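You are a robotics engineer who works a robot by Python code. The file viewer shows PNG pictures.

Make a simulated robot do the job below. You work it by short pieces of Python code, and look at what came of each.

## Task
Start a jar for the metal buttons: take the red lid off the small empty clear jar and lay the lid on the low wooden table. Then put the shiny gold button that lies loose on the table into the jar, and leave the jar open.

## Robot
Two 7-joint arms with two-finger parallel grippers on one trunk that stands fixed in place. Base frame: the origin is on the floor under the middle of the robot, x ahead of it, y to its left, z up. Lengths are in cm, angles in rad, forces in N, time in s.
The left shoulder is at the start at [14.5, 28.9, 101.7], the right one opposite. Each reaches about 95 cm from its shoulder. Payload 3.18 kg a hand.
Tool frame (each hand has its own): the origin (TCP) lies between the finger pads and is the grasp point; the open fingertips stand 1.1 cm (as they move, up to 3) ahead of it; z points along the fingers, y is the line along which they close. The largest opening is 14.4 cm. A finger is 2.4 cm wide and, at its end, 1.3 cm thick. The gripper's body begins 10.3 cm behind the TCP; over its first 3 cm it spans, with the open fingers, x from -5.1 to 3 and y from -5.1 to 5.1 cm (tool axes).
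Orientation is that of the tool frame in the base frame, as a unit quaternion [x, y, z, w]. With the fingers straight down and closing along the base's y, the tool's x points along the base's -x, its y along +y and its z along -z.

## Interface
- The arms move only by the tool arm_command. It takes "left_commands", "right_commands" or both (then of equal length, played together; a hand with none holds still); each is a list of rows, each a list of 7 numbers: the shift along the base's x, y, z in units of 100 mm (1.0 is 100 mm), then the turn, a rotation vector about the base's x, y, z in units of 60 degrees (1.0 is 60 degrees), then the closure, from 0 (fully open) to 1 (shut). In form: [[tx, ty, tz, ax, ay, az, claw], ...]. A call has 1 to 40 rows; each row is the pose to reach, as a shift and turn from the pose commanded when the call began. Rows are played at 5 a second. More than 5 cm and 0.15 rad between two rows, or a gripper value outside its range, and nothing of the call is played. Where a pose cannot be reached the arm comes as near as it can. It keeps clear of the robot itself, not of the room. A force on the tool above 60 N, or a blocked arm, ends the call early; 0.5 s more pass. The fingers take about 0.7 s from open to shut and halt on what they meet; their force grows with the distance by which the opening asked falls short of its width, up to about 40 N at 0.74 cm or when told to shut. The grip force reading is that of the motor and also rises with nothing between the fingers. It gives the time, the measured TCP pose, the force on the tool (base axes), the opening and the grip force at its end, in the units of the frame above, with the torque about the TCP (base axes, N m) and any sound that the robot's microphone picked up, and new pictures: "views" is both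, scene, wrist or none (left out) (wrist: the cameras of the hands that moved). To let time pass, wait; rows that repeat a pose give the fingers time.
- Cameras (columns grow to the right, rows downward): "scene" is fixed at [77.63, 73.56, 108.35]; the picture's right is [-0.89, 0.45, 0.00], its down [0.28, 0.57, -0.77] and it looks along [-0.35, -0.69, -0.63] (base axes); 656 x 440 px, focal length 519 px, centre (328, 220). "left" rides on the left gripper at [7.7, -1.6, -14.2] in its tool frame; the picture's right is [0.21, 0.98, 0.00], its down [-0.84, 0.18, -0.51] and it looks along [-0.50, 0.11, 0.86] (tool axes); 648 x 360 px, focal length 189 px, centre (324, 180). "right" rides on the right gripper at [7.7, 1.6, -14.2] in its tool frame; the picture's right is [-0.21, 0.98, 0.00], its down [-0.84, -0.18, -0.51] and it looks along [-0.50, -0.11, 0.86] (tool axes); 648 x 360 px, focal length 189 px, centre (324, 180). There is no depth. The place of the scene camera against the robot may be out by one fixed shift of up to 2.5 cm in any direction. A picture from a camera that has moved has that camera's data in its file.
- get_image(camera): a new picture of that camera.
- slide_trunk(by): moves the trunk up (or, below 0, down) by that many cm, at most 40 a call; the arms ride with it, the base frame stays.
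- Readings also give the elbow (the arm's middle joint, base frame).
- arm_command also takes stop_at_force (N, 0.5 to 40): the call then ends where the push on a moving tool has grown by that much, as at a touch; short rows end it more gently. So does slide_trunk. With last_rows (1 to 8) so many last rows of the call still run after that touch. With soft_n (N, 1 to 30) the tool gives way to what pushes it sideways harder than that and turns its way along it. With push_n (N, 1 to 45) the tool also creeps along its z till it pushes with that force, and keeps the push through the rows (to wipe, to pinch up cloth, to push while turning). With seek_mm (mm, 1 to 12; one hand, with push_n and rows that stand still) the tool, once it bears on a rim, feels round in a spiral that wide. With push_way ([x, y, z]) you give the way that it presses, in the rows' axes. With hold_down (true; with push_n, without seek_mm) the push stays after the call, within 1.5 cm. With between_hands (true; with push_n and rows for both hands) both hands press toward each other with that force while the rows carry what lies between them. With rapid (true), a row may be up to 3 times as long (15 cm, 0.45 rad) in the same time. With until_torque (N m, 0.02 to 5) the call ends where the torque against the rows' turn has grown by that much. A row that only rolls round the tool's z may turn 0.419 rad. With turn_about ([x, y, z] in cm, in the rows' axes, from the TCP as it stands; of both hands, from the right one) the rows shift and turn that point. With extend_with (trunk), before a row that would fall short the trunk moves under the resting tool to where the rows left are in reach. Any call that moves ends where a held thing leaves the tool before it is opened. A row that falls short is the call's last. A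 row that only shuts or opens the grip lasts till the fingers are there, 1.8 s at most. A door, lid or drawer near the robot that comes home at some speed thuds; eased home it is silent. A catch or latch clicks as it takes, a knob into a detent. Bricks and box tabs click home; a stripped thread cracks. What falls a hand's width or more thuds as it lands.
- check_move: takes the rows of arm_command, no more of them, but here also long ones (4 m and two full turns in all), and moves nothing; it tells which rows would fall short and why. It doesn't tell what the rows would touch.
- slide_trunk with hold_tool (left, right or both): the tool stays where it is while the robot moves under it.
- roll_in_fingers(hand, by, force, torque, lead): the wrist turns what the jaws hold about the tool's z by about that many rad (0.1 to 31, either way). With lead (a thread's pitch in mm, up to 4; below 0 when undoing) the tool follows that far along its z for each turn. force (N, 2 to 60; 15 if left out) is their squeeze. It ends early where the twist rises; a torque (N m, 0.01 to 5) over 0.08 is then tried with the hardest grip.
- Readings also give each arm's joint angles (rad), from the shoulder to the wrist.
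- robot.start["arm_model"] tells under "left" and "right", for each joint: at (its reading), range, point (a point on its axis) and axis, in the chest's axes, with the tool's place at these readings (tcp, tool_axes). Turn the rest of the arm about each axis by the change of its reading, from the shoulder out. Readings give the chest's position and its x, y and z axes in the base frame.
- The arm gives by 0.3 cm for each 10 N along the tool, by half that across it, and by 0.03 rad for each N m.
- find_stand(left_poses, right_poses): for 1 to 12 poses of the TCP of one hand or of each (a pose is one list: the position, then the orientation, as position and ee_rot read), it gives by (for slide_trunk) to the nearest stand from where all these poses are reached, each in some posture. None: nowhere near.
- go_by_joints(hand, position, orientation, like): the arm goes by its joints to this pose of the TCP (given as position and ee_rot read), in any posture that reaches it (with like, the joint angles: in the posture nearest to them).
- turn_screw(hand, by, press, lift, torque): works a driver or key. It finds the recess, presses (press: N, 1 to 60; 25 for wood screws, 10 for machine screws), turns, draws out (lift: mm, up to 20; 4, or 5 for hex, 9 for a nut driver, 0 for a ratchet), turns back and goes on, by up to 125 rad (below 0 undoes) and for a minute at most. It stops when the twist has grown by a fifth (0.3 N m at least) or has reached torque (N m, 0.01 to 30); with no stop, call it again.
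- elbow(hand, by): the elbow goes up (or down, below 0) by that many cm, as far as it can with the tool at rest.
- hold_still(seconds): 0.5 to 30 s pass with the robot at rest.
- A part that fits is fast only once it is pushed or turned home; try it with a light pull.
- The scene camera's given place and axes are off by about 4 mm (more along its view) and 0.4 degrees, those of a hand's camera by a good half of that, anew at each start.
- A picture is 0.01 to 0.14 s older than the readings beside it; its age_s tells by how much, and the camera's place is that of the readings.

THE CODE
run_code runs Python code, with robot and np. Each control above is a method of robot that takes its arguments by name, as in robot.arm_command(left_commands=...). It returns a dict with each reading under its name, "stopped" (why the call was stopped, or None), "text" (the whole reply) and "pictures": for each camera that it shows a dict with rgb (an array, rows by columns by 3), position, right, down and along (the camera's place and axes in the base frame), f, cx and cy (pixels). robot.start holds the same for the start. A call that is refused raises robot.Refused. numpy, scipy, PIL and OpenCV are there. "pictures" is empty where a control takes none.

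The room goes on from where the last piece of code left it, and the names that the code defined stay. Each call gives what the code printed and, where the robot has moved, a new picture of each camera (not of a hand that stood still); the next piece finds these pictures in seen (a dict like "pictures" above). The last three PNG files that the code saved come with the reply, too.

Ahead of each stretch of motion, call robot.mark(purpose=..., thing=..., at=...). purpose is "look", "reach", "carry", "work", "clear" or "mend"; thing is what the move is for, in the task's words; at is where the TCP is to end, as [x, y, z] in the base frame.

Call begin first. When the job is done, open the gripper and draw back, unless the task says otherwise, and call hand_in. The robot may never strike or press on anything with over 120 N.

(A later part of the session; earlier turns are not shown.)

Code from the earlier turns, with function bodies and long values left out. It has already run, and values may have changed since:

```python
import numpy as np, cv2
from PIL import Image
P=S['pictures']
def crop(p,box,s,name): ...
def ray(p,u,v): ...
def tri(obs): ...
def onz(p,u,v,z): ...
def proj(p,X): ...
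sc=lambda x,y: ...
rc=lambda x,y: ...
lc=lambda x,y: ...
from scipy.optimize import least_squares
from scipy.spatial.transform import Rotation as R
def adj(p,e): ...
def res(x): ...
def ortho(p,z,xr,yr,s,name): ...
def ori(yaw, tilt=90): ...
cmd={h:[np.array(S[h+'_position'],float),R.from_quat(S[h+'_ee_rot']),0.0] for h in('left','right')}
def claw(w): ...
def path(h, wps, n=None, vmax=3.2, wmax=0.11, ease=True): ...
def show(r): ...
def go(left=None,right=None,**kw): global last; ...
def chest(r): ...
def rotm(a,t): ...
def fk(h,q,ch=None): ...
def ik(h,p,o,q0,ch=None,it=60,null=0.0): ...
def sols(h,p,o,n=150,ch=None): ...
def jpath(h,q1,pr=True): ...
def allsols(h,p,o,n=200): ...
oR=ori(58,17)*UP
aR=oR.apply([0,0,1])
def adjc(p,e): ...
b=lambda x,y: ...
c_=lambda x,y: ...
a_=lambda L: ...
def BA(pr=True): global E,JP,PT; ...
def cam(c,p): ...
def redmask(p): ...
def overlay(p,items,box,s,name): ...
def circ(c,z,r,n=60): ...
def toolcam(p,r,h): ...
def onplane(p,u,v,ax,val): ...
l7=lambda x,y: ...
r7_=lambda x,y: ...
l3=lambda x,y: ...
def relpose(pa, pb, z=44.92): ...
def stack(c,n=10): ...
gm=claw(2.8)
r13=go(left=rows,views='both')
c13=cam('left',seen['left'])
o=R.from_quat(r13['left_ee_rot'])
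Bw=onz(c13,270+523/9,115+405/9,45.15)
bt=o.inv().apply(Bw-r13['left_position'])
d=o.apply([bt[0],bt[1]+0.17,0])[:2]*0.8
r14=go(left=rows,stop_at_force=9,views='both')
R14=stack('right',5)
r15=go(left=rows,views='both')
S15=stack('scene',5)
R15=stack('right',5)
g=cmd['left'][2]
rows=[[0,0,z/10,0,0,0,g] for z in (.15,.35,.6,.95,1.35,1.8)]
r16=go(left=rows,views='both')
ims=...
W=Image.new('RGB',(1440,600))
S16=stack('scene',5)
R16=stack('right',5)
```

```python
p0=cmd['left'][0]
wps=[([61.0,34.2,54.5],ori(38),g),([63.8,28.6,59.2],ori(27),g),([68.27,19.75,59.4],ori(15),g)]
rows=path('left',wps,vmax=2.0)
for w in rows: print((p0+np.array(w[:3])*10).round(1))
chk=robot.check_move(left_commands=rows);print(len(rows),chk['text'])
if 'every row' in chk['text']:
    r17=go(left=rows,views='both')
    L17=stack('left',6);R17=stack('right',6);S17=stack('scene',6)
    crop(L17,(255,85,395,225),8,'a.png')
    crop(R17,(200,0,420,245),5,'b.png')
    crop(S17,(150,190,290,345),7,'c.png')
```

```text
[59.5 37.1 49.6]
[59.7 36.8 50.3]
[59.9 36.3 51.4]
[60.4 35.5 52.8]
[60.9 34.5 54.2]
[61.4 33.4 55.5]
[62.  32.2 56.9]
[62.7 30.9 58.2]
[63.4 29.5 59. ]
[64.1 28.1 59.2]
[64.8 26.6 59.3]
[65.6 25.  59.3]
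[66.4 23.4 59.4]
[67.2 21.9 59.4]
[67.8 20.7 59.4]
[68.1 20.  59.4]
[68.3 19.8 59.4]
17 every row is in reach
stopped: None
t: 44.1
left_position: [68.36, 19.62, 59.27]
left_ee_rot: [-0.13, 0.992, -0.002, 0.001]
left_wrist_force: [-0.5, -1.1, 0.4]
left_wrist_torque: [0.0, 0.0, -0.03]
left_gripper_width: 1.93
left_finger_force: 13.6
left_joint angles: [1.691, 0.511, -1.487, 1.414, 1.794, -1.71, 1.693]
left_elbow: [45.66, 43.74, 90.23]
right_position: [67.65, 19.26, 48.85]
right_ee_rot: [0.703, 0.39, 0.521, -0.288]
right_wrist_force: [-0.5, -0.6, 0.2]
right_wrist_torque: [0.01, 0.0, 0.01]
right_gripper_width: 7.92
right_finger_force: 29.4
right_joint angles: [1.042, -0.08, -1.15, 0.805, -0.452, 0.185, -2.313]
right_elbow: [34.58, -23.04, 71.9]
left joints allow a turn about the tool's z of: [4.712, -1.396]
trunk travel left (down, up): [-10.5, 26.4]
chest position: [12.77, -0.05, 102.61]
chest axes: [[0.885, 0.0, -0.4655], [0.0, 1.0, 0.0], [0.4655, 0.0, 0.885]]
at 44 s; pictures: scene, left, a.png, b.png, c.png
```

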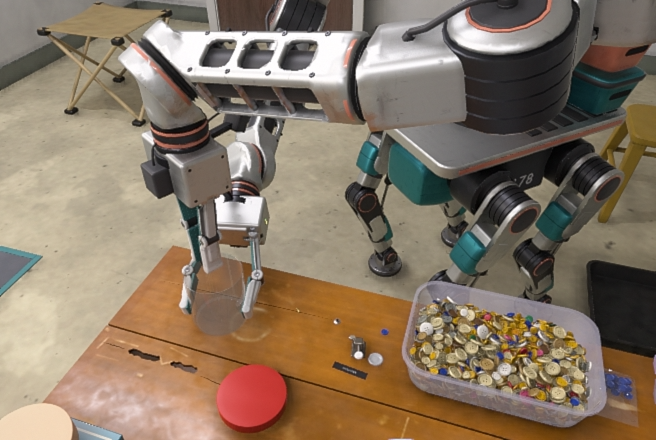

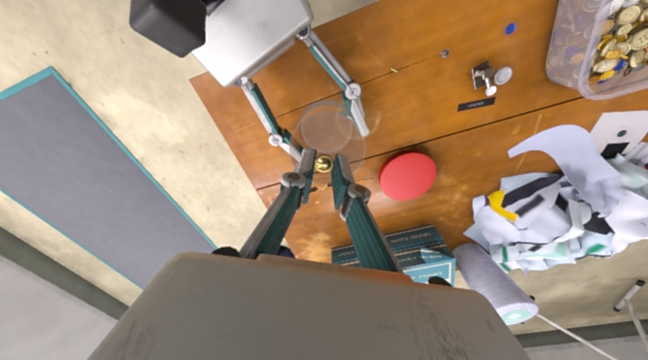

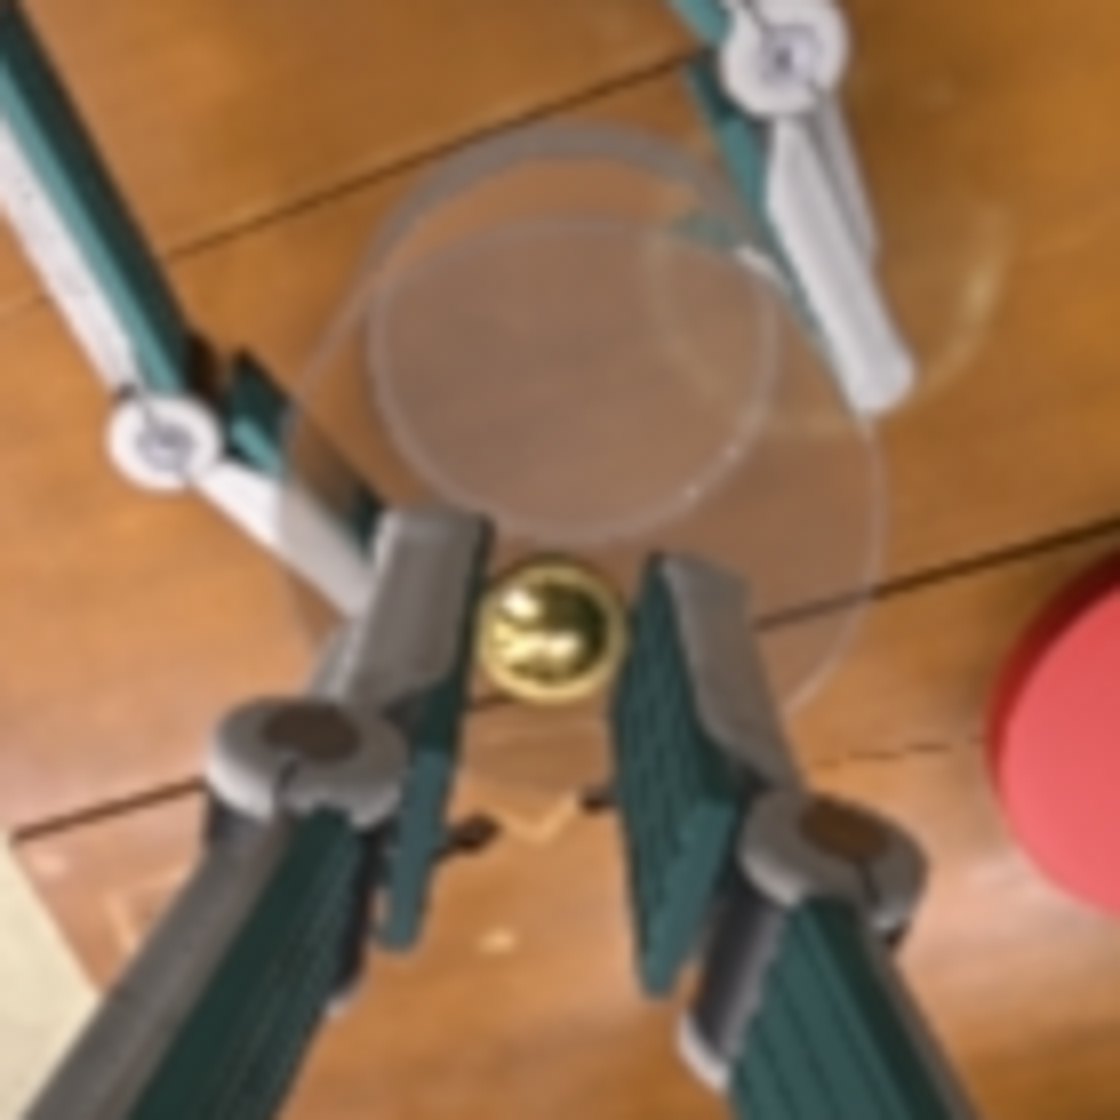

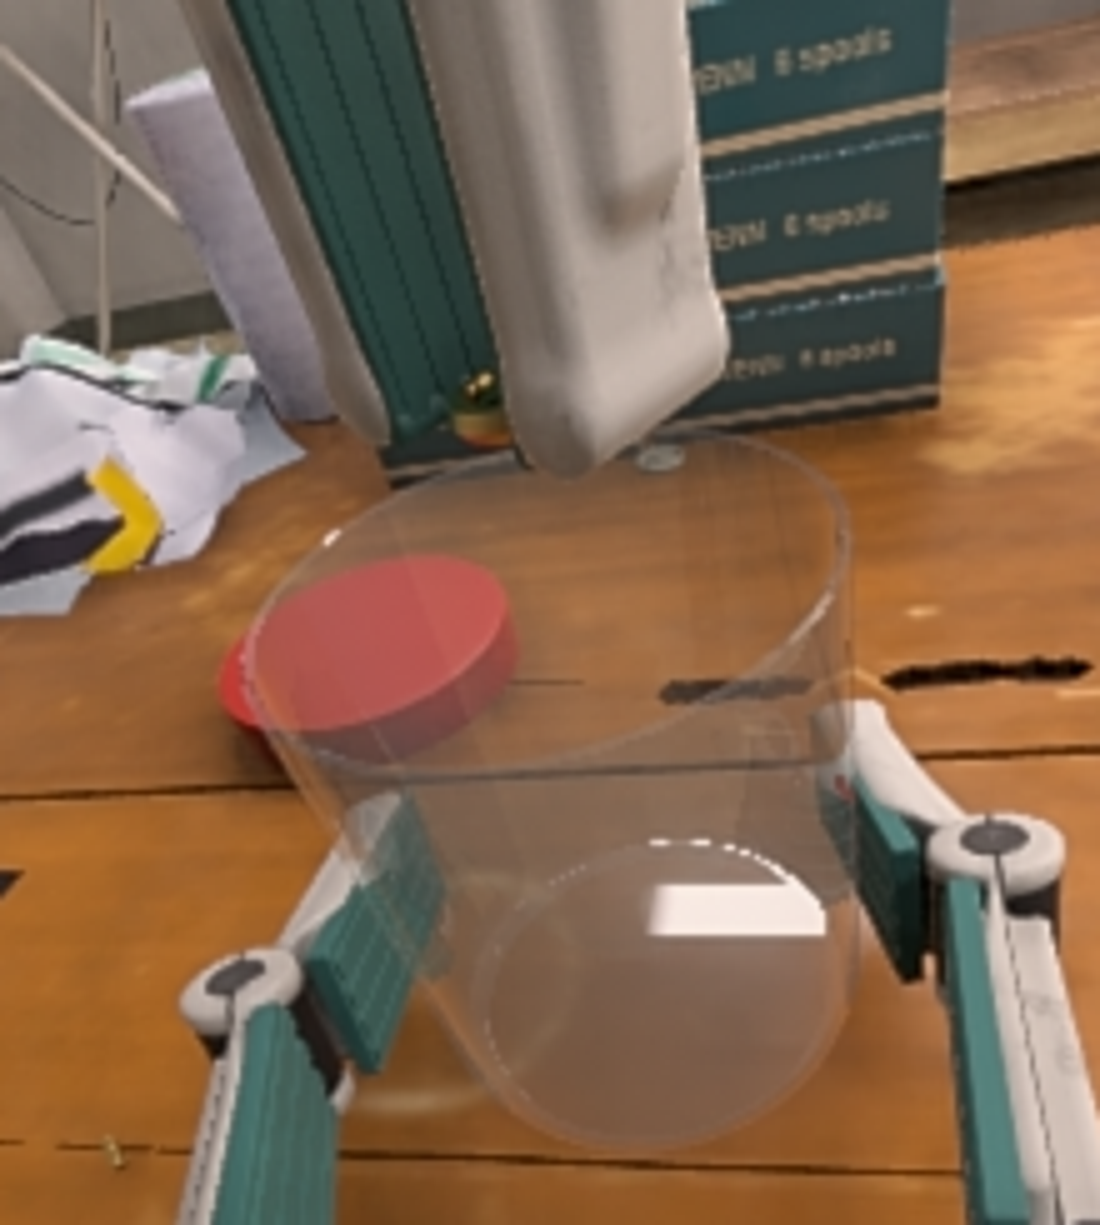

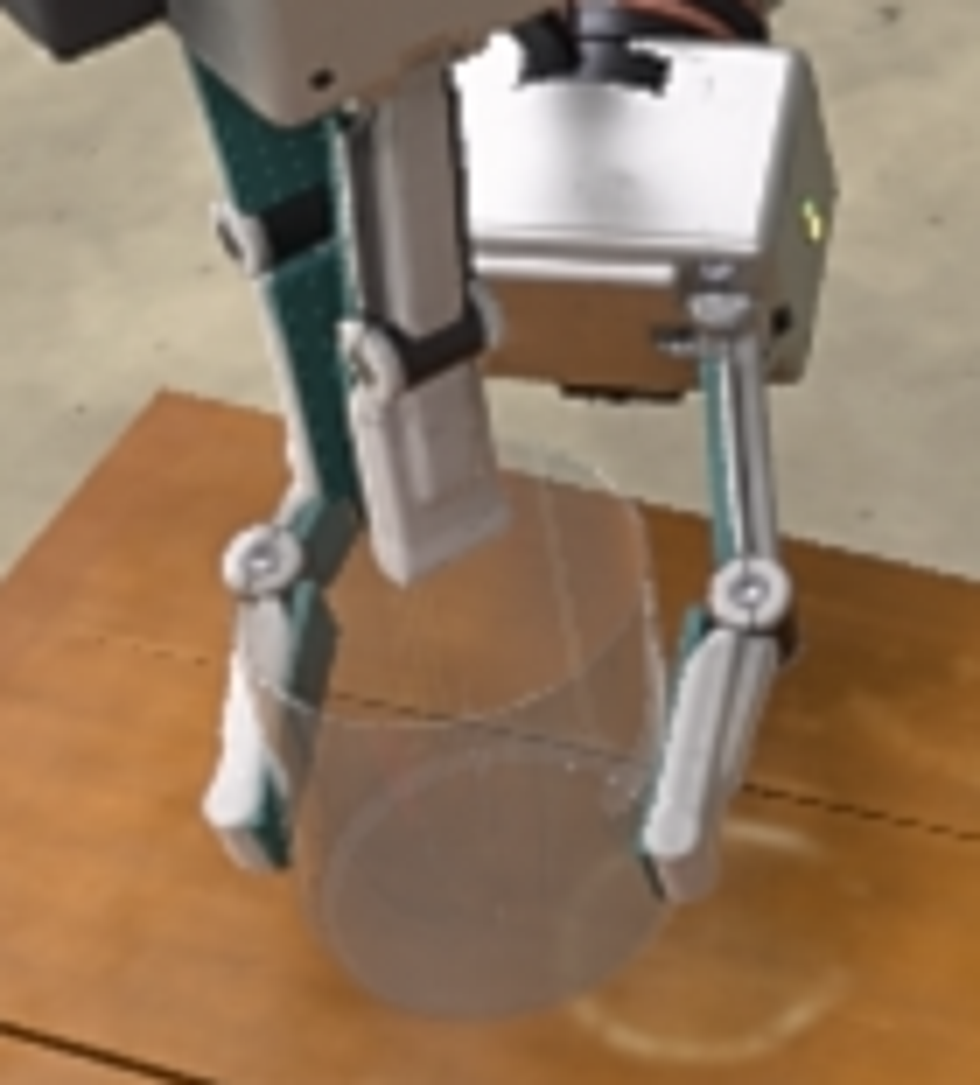

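```python
c17=cam('left',L17);o=R.from_quat(r17['left_ee_rot']);tc=toolcam(c17,r17,'left')
f8=lambda x,y:(255+x/8,85+y/8)
rim=np.array([onz(c17,*f8(x,y),54.65) for x,y in[(278,500),(290,410),(340,325),(490,230),(600,217),(750,252),(872,440),(885,530),(868,615),(820,695),(540,795),(290,605)]])
s=least_squares(lambda a:np.hypot(*(rim[:,:2]-a[:2]).T)-a[2],[68,20,4]);print(s.x,s.fun)
jt=o.inv().apply(np.r_[s.x[:2],54.65]-r17['left_position']);print('rim centre in tool',jt)
c17s=cam('scene',S17)
# knuckle outer edges and hinge
for xx in(1.2,1.45):print(xx,[onplane(tc,*f8(x,y),0,xx) for x,y in[(207,750),(928,875),(312,733),(842,828)]])
ttl=lambda X:o.apply(np.array(X,float))+r17['left_position']
K=[[sx*1.4,sy*2.35+.85*np.cos(t),-3.1+.85*np.sin(t)] for sx in(-1,1) for sy in(-1,1) for t in np.linspace(0,6.28,14)]
overlay(c17s,[ttl(K),circ(s.x[:2],54.65,s.x[2])],(160,200,280,340),8,'a.png')
print('right cam',R17['position'],'in left tool',o.inv().apply(R17['position']-np.array(r17['left_position'])))
print(robot.check_move(left_commands=[[0,0,-z/10,0,0,0,g] for z in(3,6,8,9,10)])['text'])
```

```text
[68.083 19.643  4.07 ] [-0.067  0.013  0.019  0.001 -0.002  0.102 -0.122 -0.046  0.021  0.067  0.011  0.002]
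rim centre in tool [0.269 0.113 4.619]
1.2 [array([ 1.2  , -3.281, -3.772]), array([ 1.2  ,  2.755, -3.696]), array([ 1.2  , -2.518, -3.219]), array([ 1.2  ,  2.087, -3.188])]
1.45 [array([ 1.45 , -3.226, -4.172]), array([ 1.45 ,  2.577, -4.098]), array([ 1.45 , -2.493, -3.64 ]), array([ 1.45 ,  1.934, -3.61 ])]
right cam [63.11  8.71 60.51] in left tool [ 7.882 -9.194 -1.213]
every row is in reach
at 44 s; pictures: scene, a.png
```

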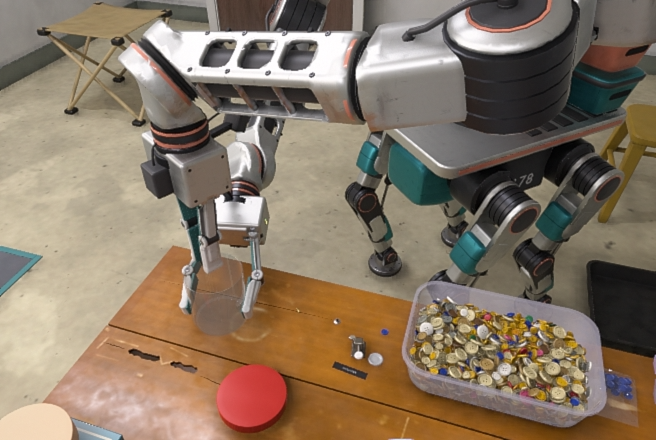

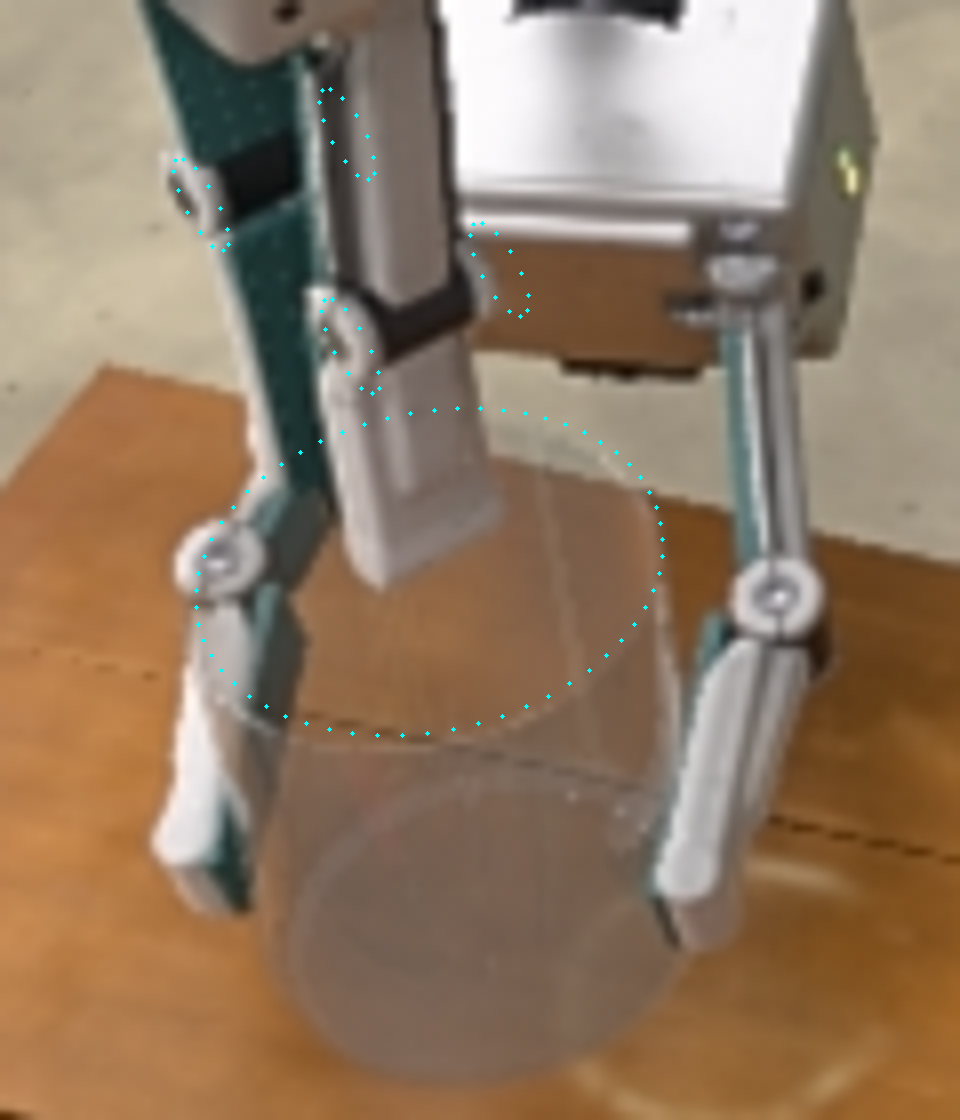

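```python
rows=path('left',[([68.24,19.87,55],ori(15),g),([68.24,19.87,50.3],ori(15),g)],n=12)
robot.mark(purpose='carry',thing='shiny gold button',at=[68.24,19.87,50.3])
r18=go(left=rows,stop_at_force=3,views='both')
L18=stack('left',6);R18=stack('right',6);S18=stack('scene',6)
crop(L18,(230,90,420,270),6,'a.png')
crop(R18,(200,0,420,245),5,'b.png')
crop(S18,(150,190,290,345),7,'c.png')
```

```text
stopped: None
t: 48.5
left_position: [68.45, 19.79, 50.12]
left_ee_rot: [-0.13, 0.992, -0.002, 0.001]
left_wrist_force: [-0.7, 0.3, -0.4]
left_wrist_torque: [0.02, 0.03, -0.01]
left_gripper_width: 1.96
left_finger_force: 13.2
left_joint angles: [1.55, 0.442, -1.485, 1.241, 1.63, -1.546, 1.548]
left_elbow: [44.45, 41.95, 85.73]
right_position: [67.64, 19.26, 48.85]
right_ee_rot: [0.703, 0.39, 0.521, -0.288]
right_wrist_force: [0.7, 0.3, -0.2]
right_wrist_torque: [0.0, 0.03, 0.0]
right_gripper_width: 7.92
right_finger_force: 29.8
right_joint angles: [1.042, -0.079, -1.15, 0.805, -0.452, 0.185, -2.311]
right_elbow: [34.58, -23.04, 71.9]
left joints allow a turn about the tool's z of: [4.538, -1.396]
trunk travel left (down, up): [-10.5, 26.4]
chest position: [12.77, -0.05, 102.61]
chest axes: [[0.885, 0.0, -0.4655], [0.0, 1.0, 0.0], [0.4655, 0.0, 0.885]]
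at 48 s; pictures: scene, left, a.png, b.png, c.png
```

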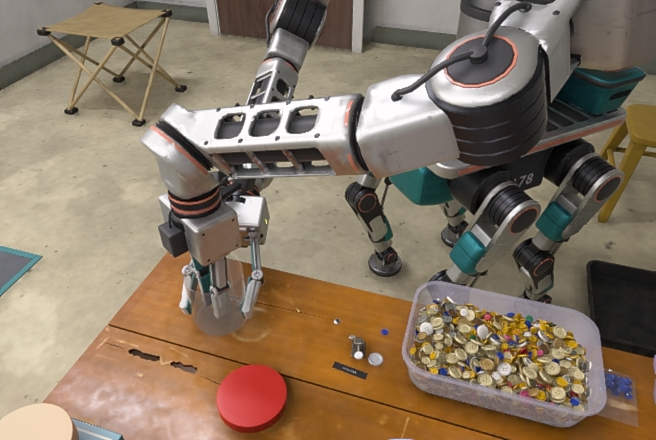

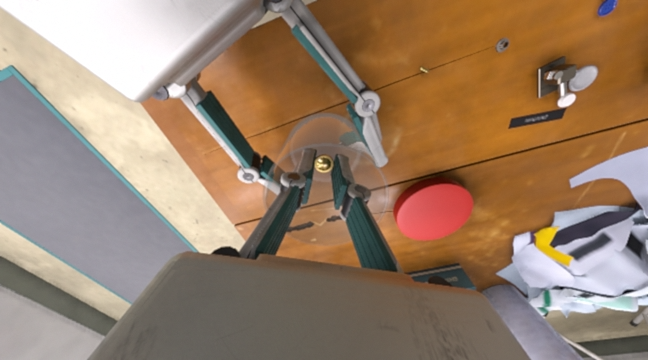

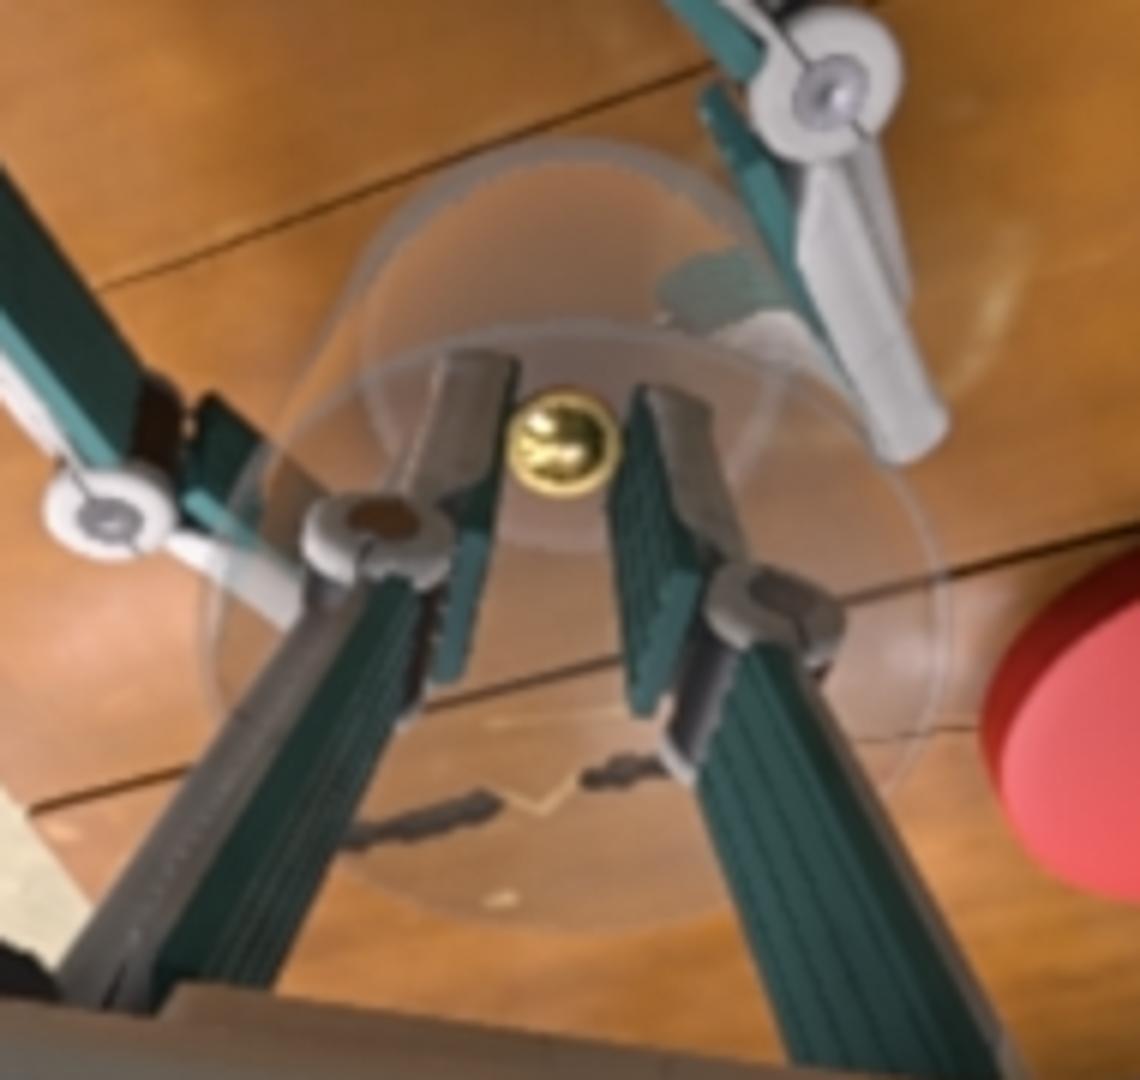

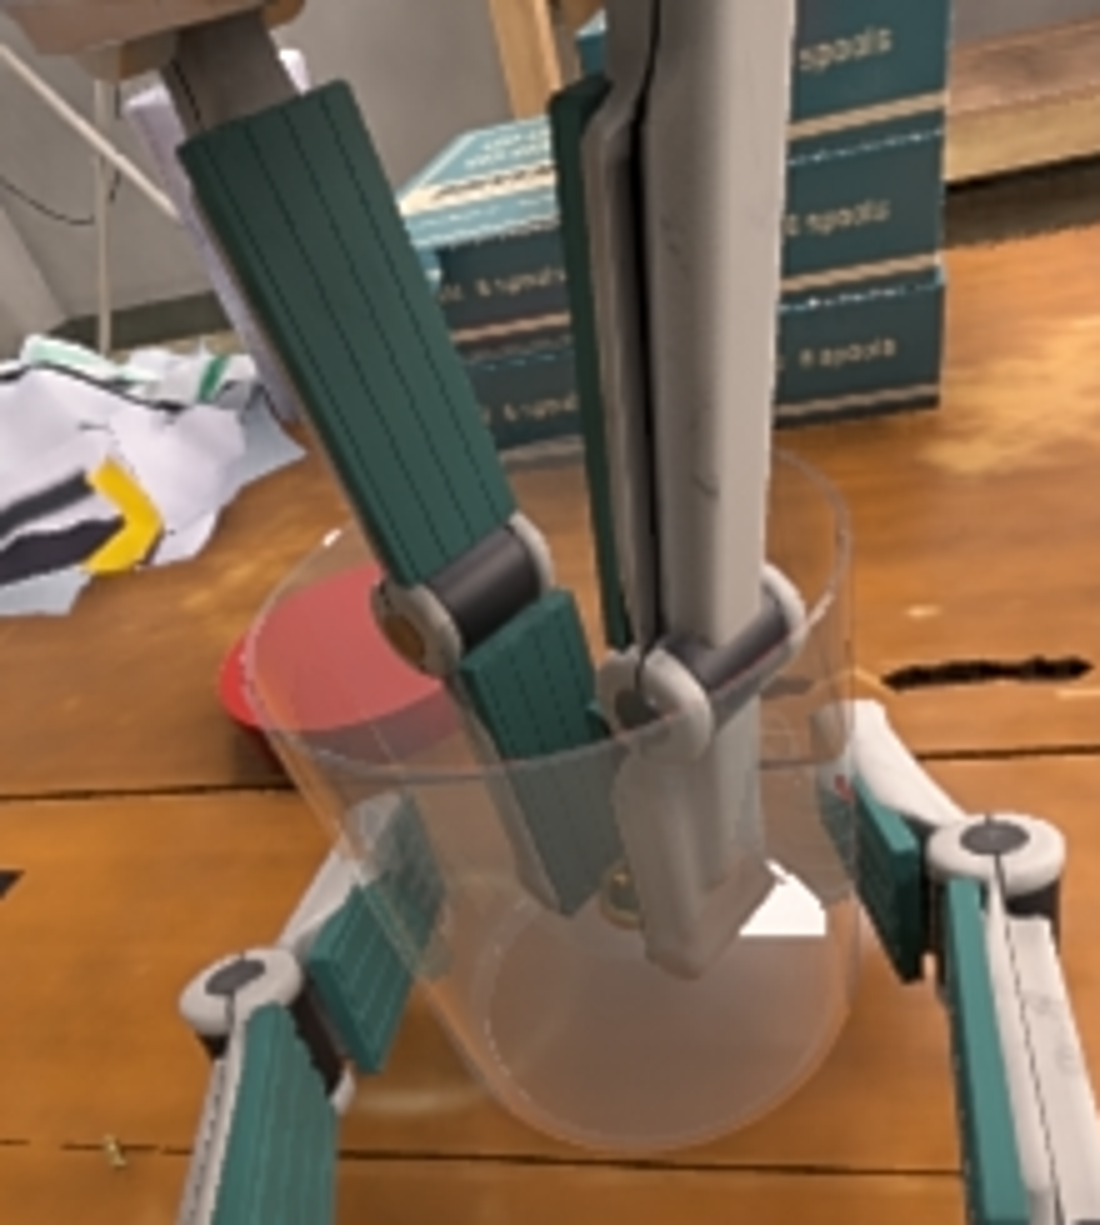

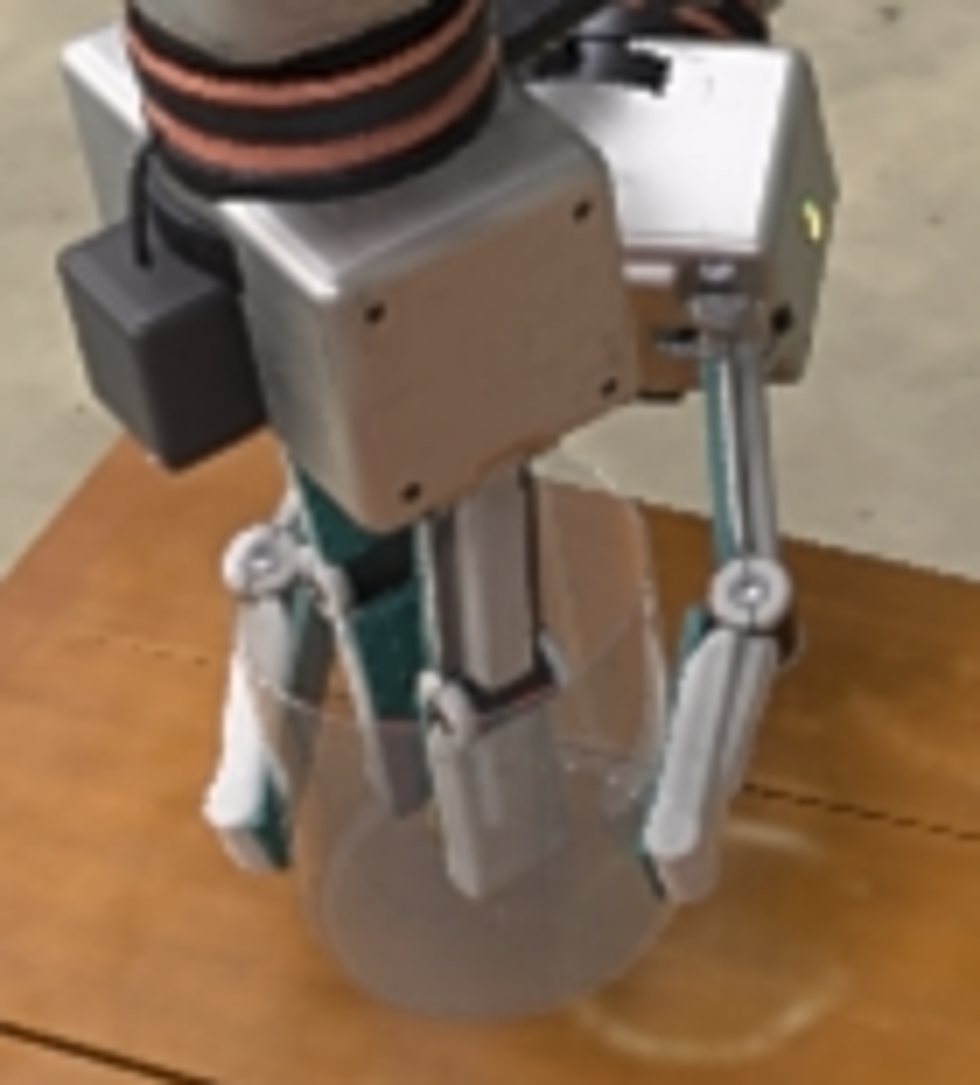

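```python
robot.mark(purpose='clear',thing='shiny gold button',at=[62.0,30.0,70.0])
rows=[[-0.012,0.008,-0.01,0,0,0,claw(2.35)]]
r19=go(left=rows,views='both')
R19=stack('right',4)
crop(r19['pictures']['left'],(230,90,420,270),5,'a.png')
crop(R19,(230,80,400,245),5,'b.png')
```

```text
stopped: None
t: 49.3
left_position: [68.27, 19.82, 50.08]
left_ee_rot: [-0.13, 0.992, -0.002, 0.001]
left_wrist_force: [0.3, -0.1, -0.4]
left_wrist_torque: [0.01, 0.02, 0.02]
left_gripper_width: 2.38
left_finger_force: 0.0
left_joint angles: [1.548, 0.443, -1.487, 1.244, 1.628, -1.546, 1.55]
left_elbow: [44.55, 41.52, 84.99]
right_position: [67.64, 19.27, 48.85]
right_ee_rot: [0.703, 0.39, 0.521, -0.288]
right_wrist_force: [-0.4, 0.3, 0.6]
right_wrist_torque: [0.01, 0.0, -0.01]
right_gripper_width: 7.92
right_finger_force: 29.2
right_joint angles: [1.042, -0.08, -1.15, 0.803, -0.452, 0.185, -2.313]
right_elbow: [34.58, -23.04, 71.9]
left joints allow a turn about the tool's z of: [4.538, -1.396]
trunk travel left (down, up): [-10.5, 26.4]
chest position: [12.77, -0.05, 102.61]
chest axes: [[0.885, 0.0, -0.4655], [0.0, 1.0, 0.0], [0.4655, 0.0, 0.885]]
at 49 s; pictures: scene, left, a.png, b.png
```

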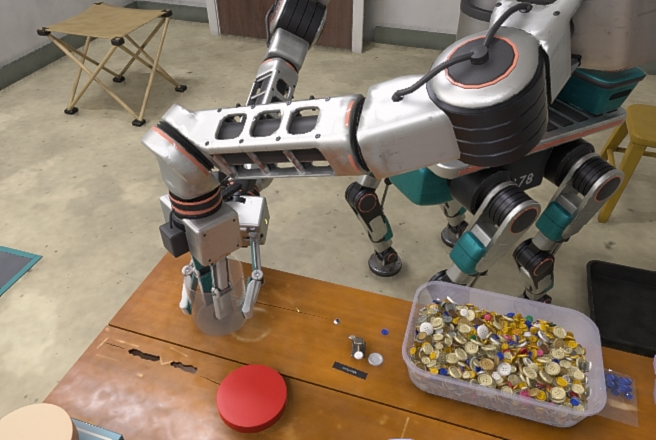

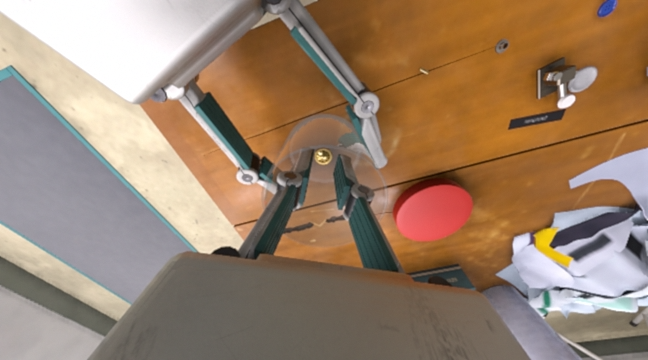

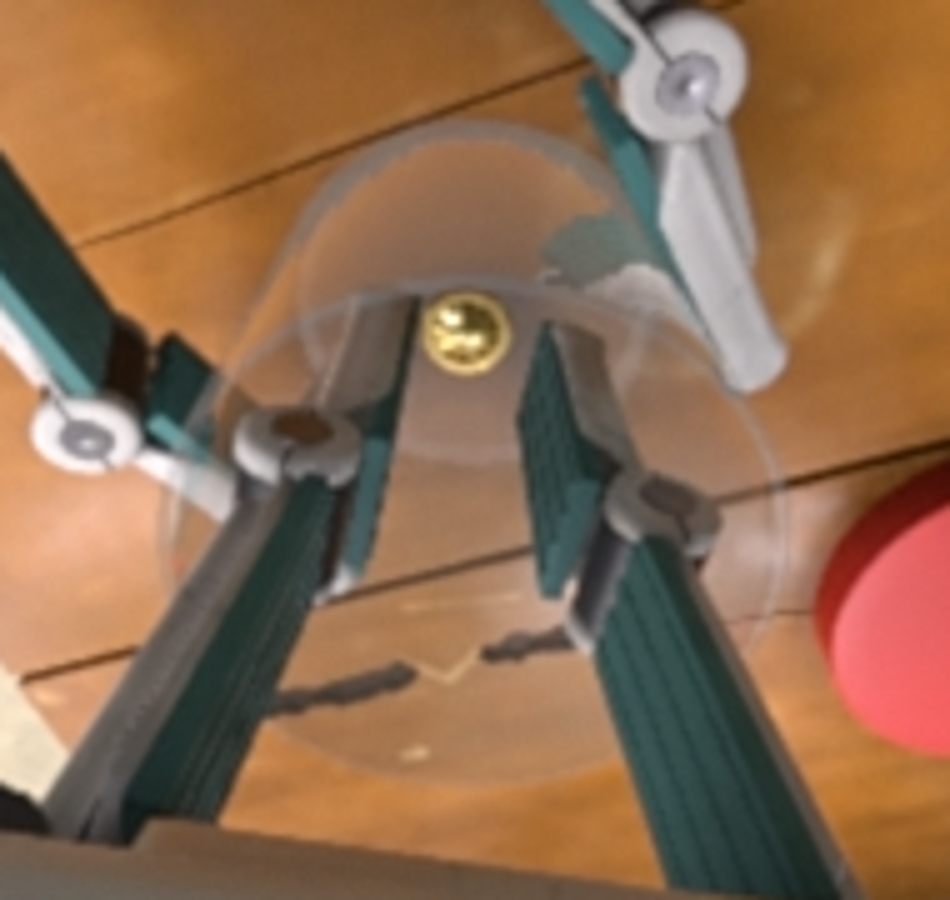

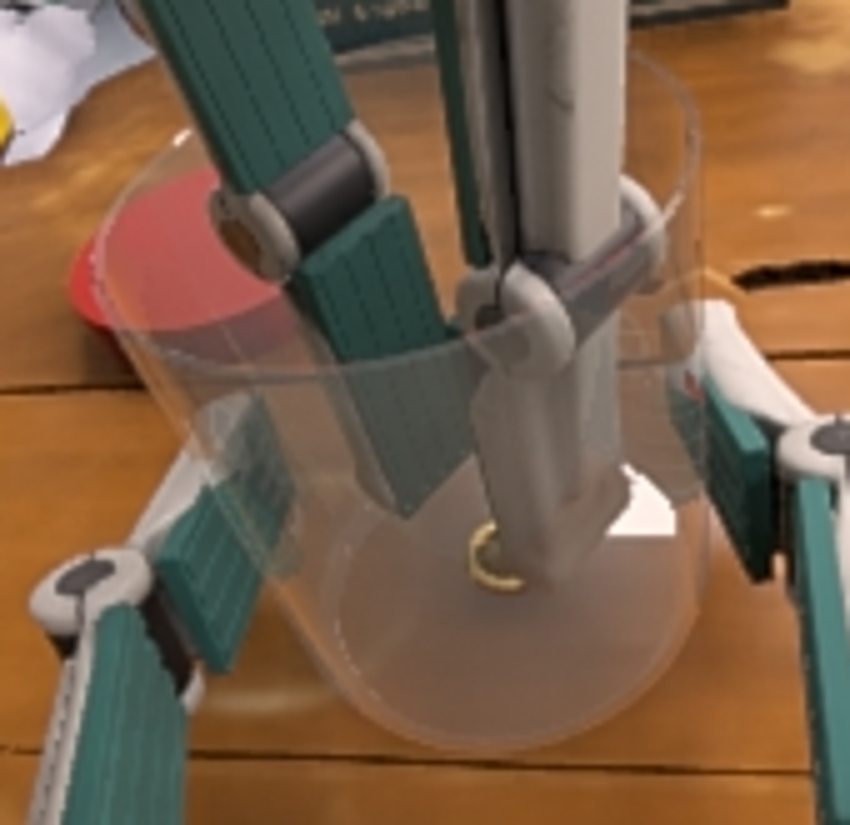

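```python
g=cmd['left'][2];p0=cmd['left'][0]
lrows=path('left',[([p0[0],p0[1],55],ori(15),g),([p0[0],p0[1],60],ori(15),g),([63,28,73],ori(15),0)],n=18)
gr=cmd['right'][2];cmd['right'][2]=claw(12)
endR=cmd['right'][0]-14*aR+[0,0,1]
rrows=[[0,0,0,0,0,0,gr]]*8+[[0,0,0,0,0,0,claw(9.3)],[0,0,0,0,0,0,claw(11)],[0,0,0,0,0,0,claw(12)]]+path('right',[(endR,oR,0)],n=10)
cmd['right'][2]=gr
lrows=path('left',[([p0[0],p0[1],55],ori(15),g),([p0[0],p0[1],60],ori(15),g),([63,28,73],ori(15),0)],n=len(rrows))
print([round(p0[2]+w[2]*10,1) for w in lrows])
chk=robot.check_move(left_commands=lrows,right_commands=rrows);print(chk['text'])
if 'every row' in chk['text']:
    robot.mark(purpose='clear',thing='small clear jar',at=[63.0,28.0,73.0])
    r20=go(left=lrows,right=rrows,views='both')
    crop(r20['pictures']['scene'],(150,230,450,440),4,'a.png')
    crop(r20['pictures']['right'],(170,60,420,220),5,'b.png')
    d=np.abs(np.asarray(r20['pictures']['scene']['rgb'],float)-np.asarray(P['scene']['rgb'],float))
    Image.fromarray(np.clip(d*3,0,255).astype(np.uint8)).resize((1312,880)).save('c.png')
```

```text
[np.float64(50.4), np.float64(50.9), np.float64(51.7), np.float64(52.9), np.float64(54.5), np.float64(56.1), np.float64(57.7), np.float64(59.3), np.float64(60.7), np.float64(62.1), np.float64(63.5), np.float64(64.9), np.float64(66.2), np.float64(67.5), np.float64(68.8), np.float64(70.0), np.float64(71.1), np.float64(72.0), np.float64(72.5), np.float64(72.9), np.float64(73.0)]
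every row is in reach
stopped: None
t: 54.1
left_position: [63.04, 27.79, 72.98]
left_ee_rot: [-0.13, 0.991, -0.002, 0.002]
left_wrist_force: [0.3, -0.4, 1.0]
left_wrist_torque: [0.02, 0.01, 0.0]
left_gripper_width: 14.18
left_finger_force: 0.1
left_joint angles: [1.916, 0.829, -1.484, 1.791, 2.091, -1.915, 1.836]
left_elbow: [41.15, 53.6, 98.44]
right_position: [60.76, 7.94, 54.18]
right_ee_rot: [0.705, 0.389, 0.518, -0.287]
right_wrist_force: [-0.6, 0.4, -0.3]
right_wrist_torque: [0.0, -0.01, 0.01]
right_gripper_width: 14.42
right_finger_force: 0.1
right_joint angles: [0.998, 0.403, -1.311, 1.536, -0.33, -0.141, -2.094]
right_elbow: [32.5, -40.03, 72.06]
left joints allow a turn about the tool's z of: [5.236, -1.222]
right joints allow a turn about the tool's z of: [6.283, -2.618]
trunk travel left (down, up): [-10.5, 26.4]
chest position: [12.73, 0.06, 102.69]
chest axes: [[0.8845, 0.0, -0.4665], [0.0, 1.0, 0.0], [0.4665, 0.0, 0.8845]]
at 54 s; pictures: scene, right, left, a.png, b.png, c.png
```

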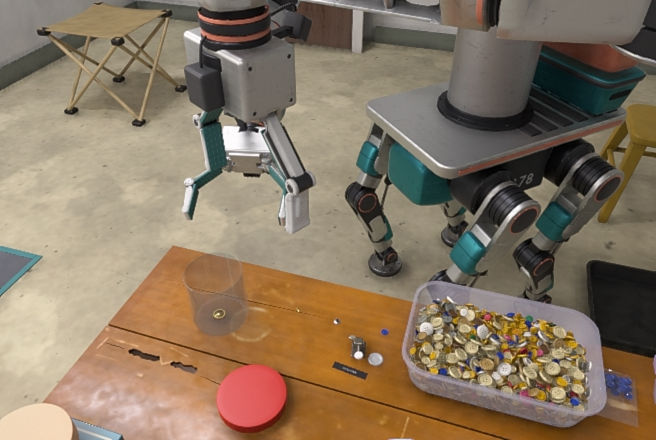

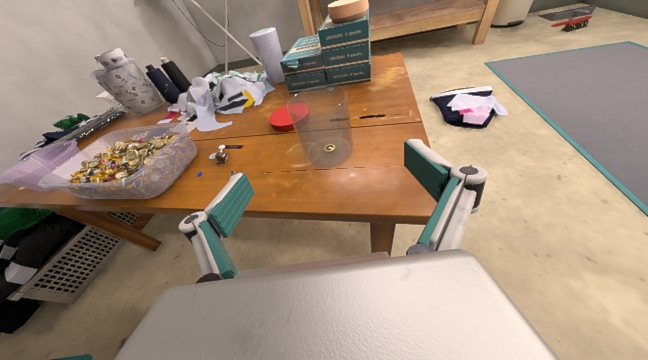

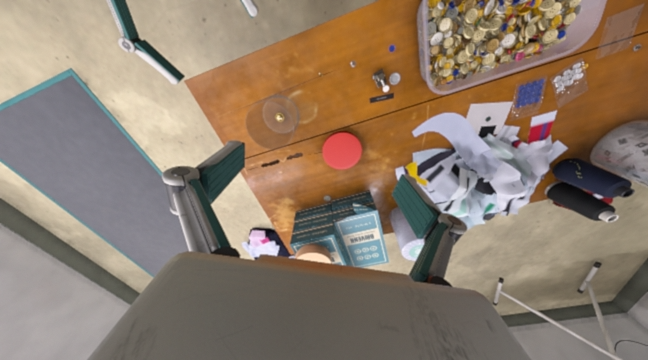

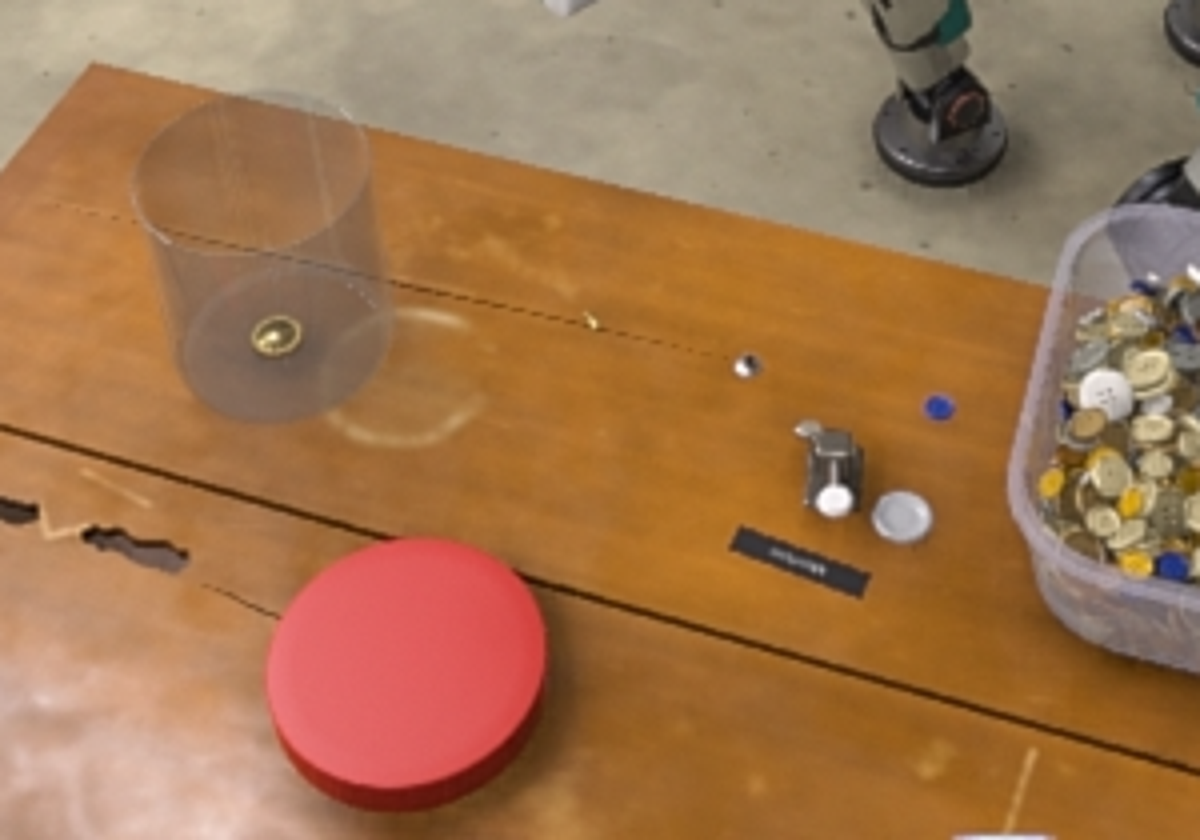

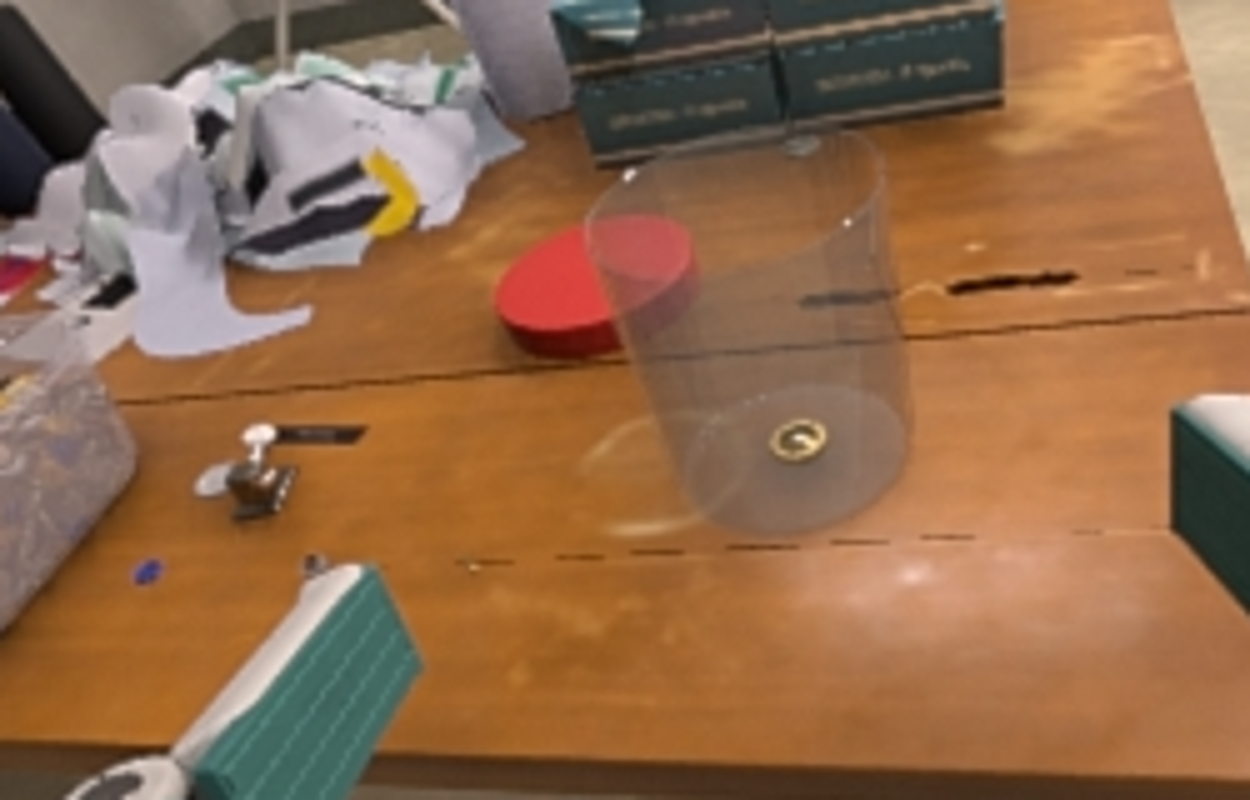

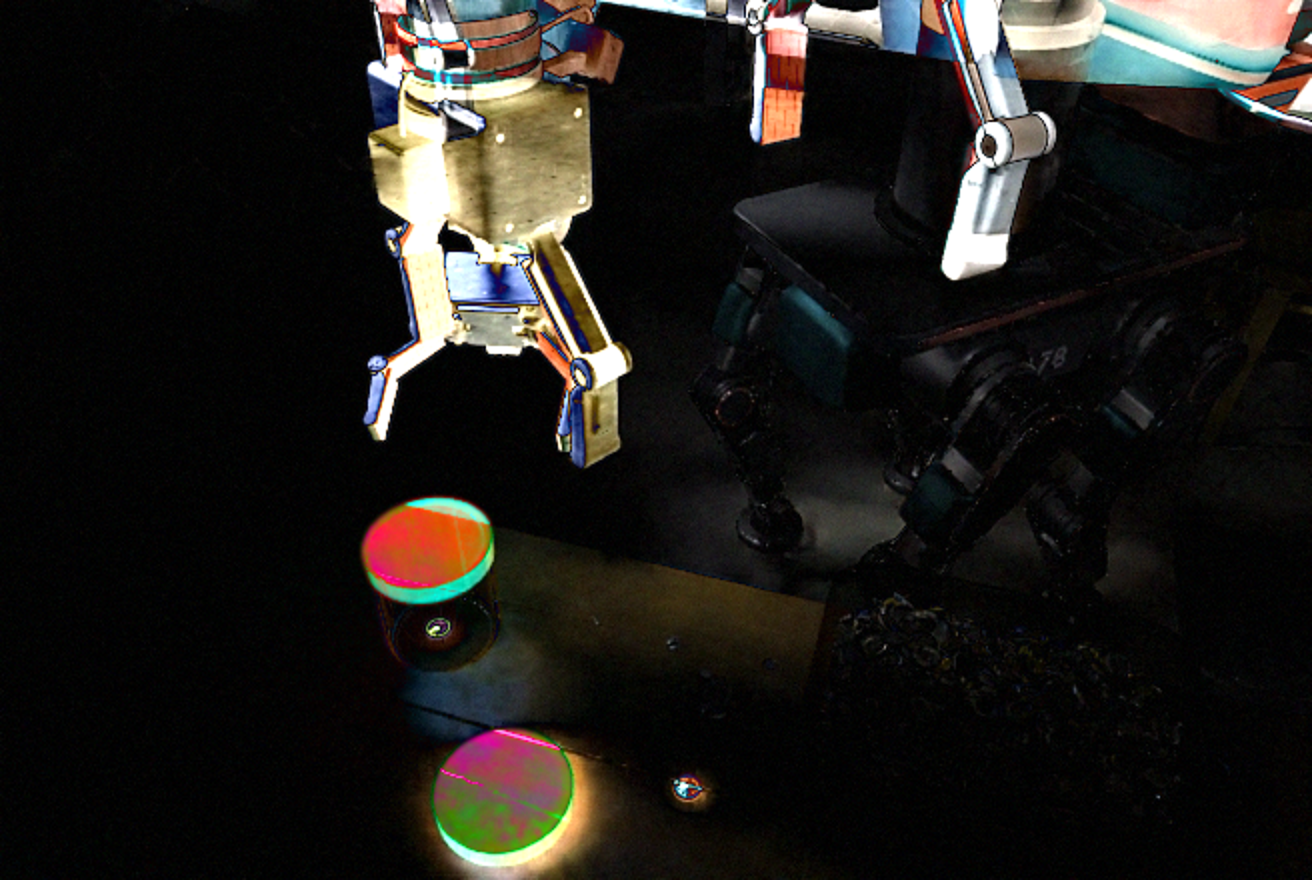

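Request:
hand_in()

```text
Handed in.
```

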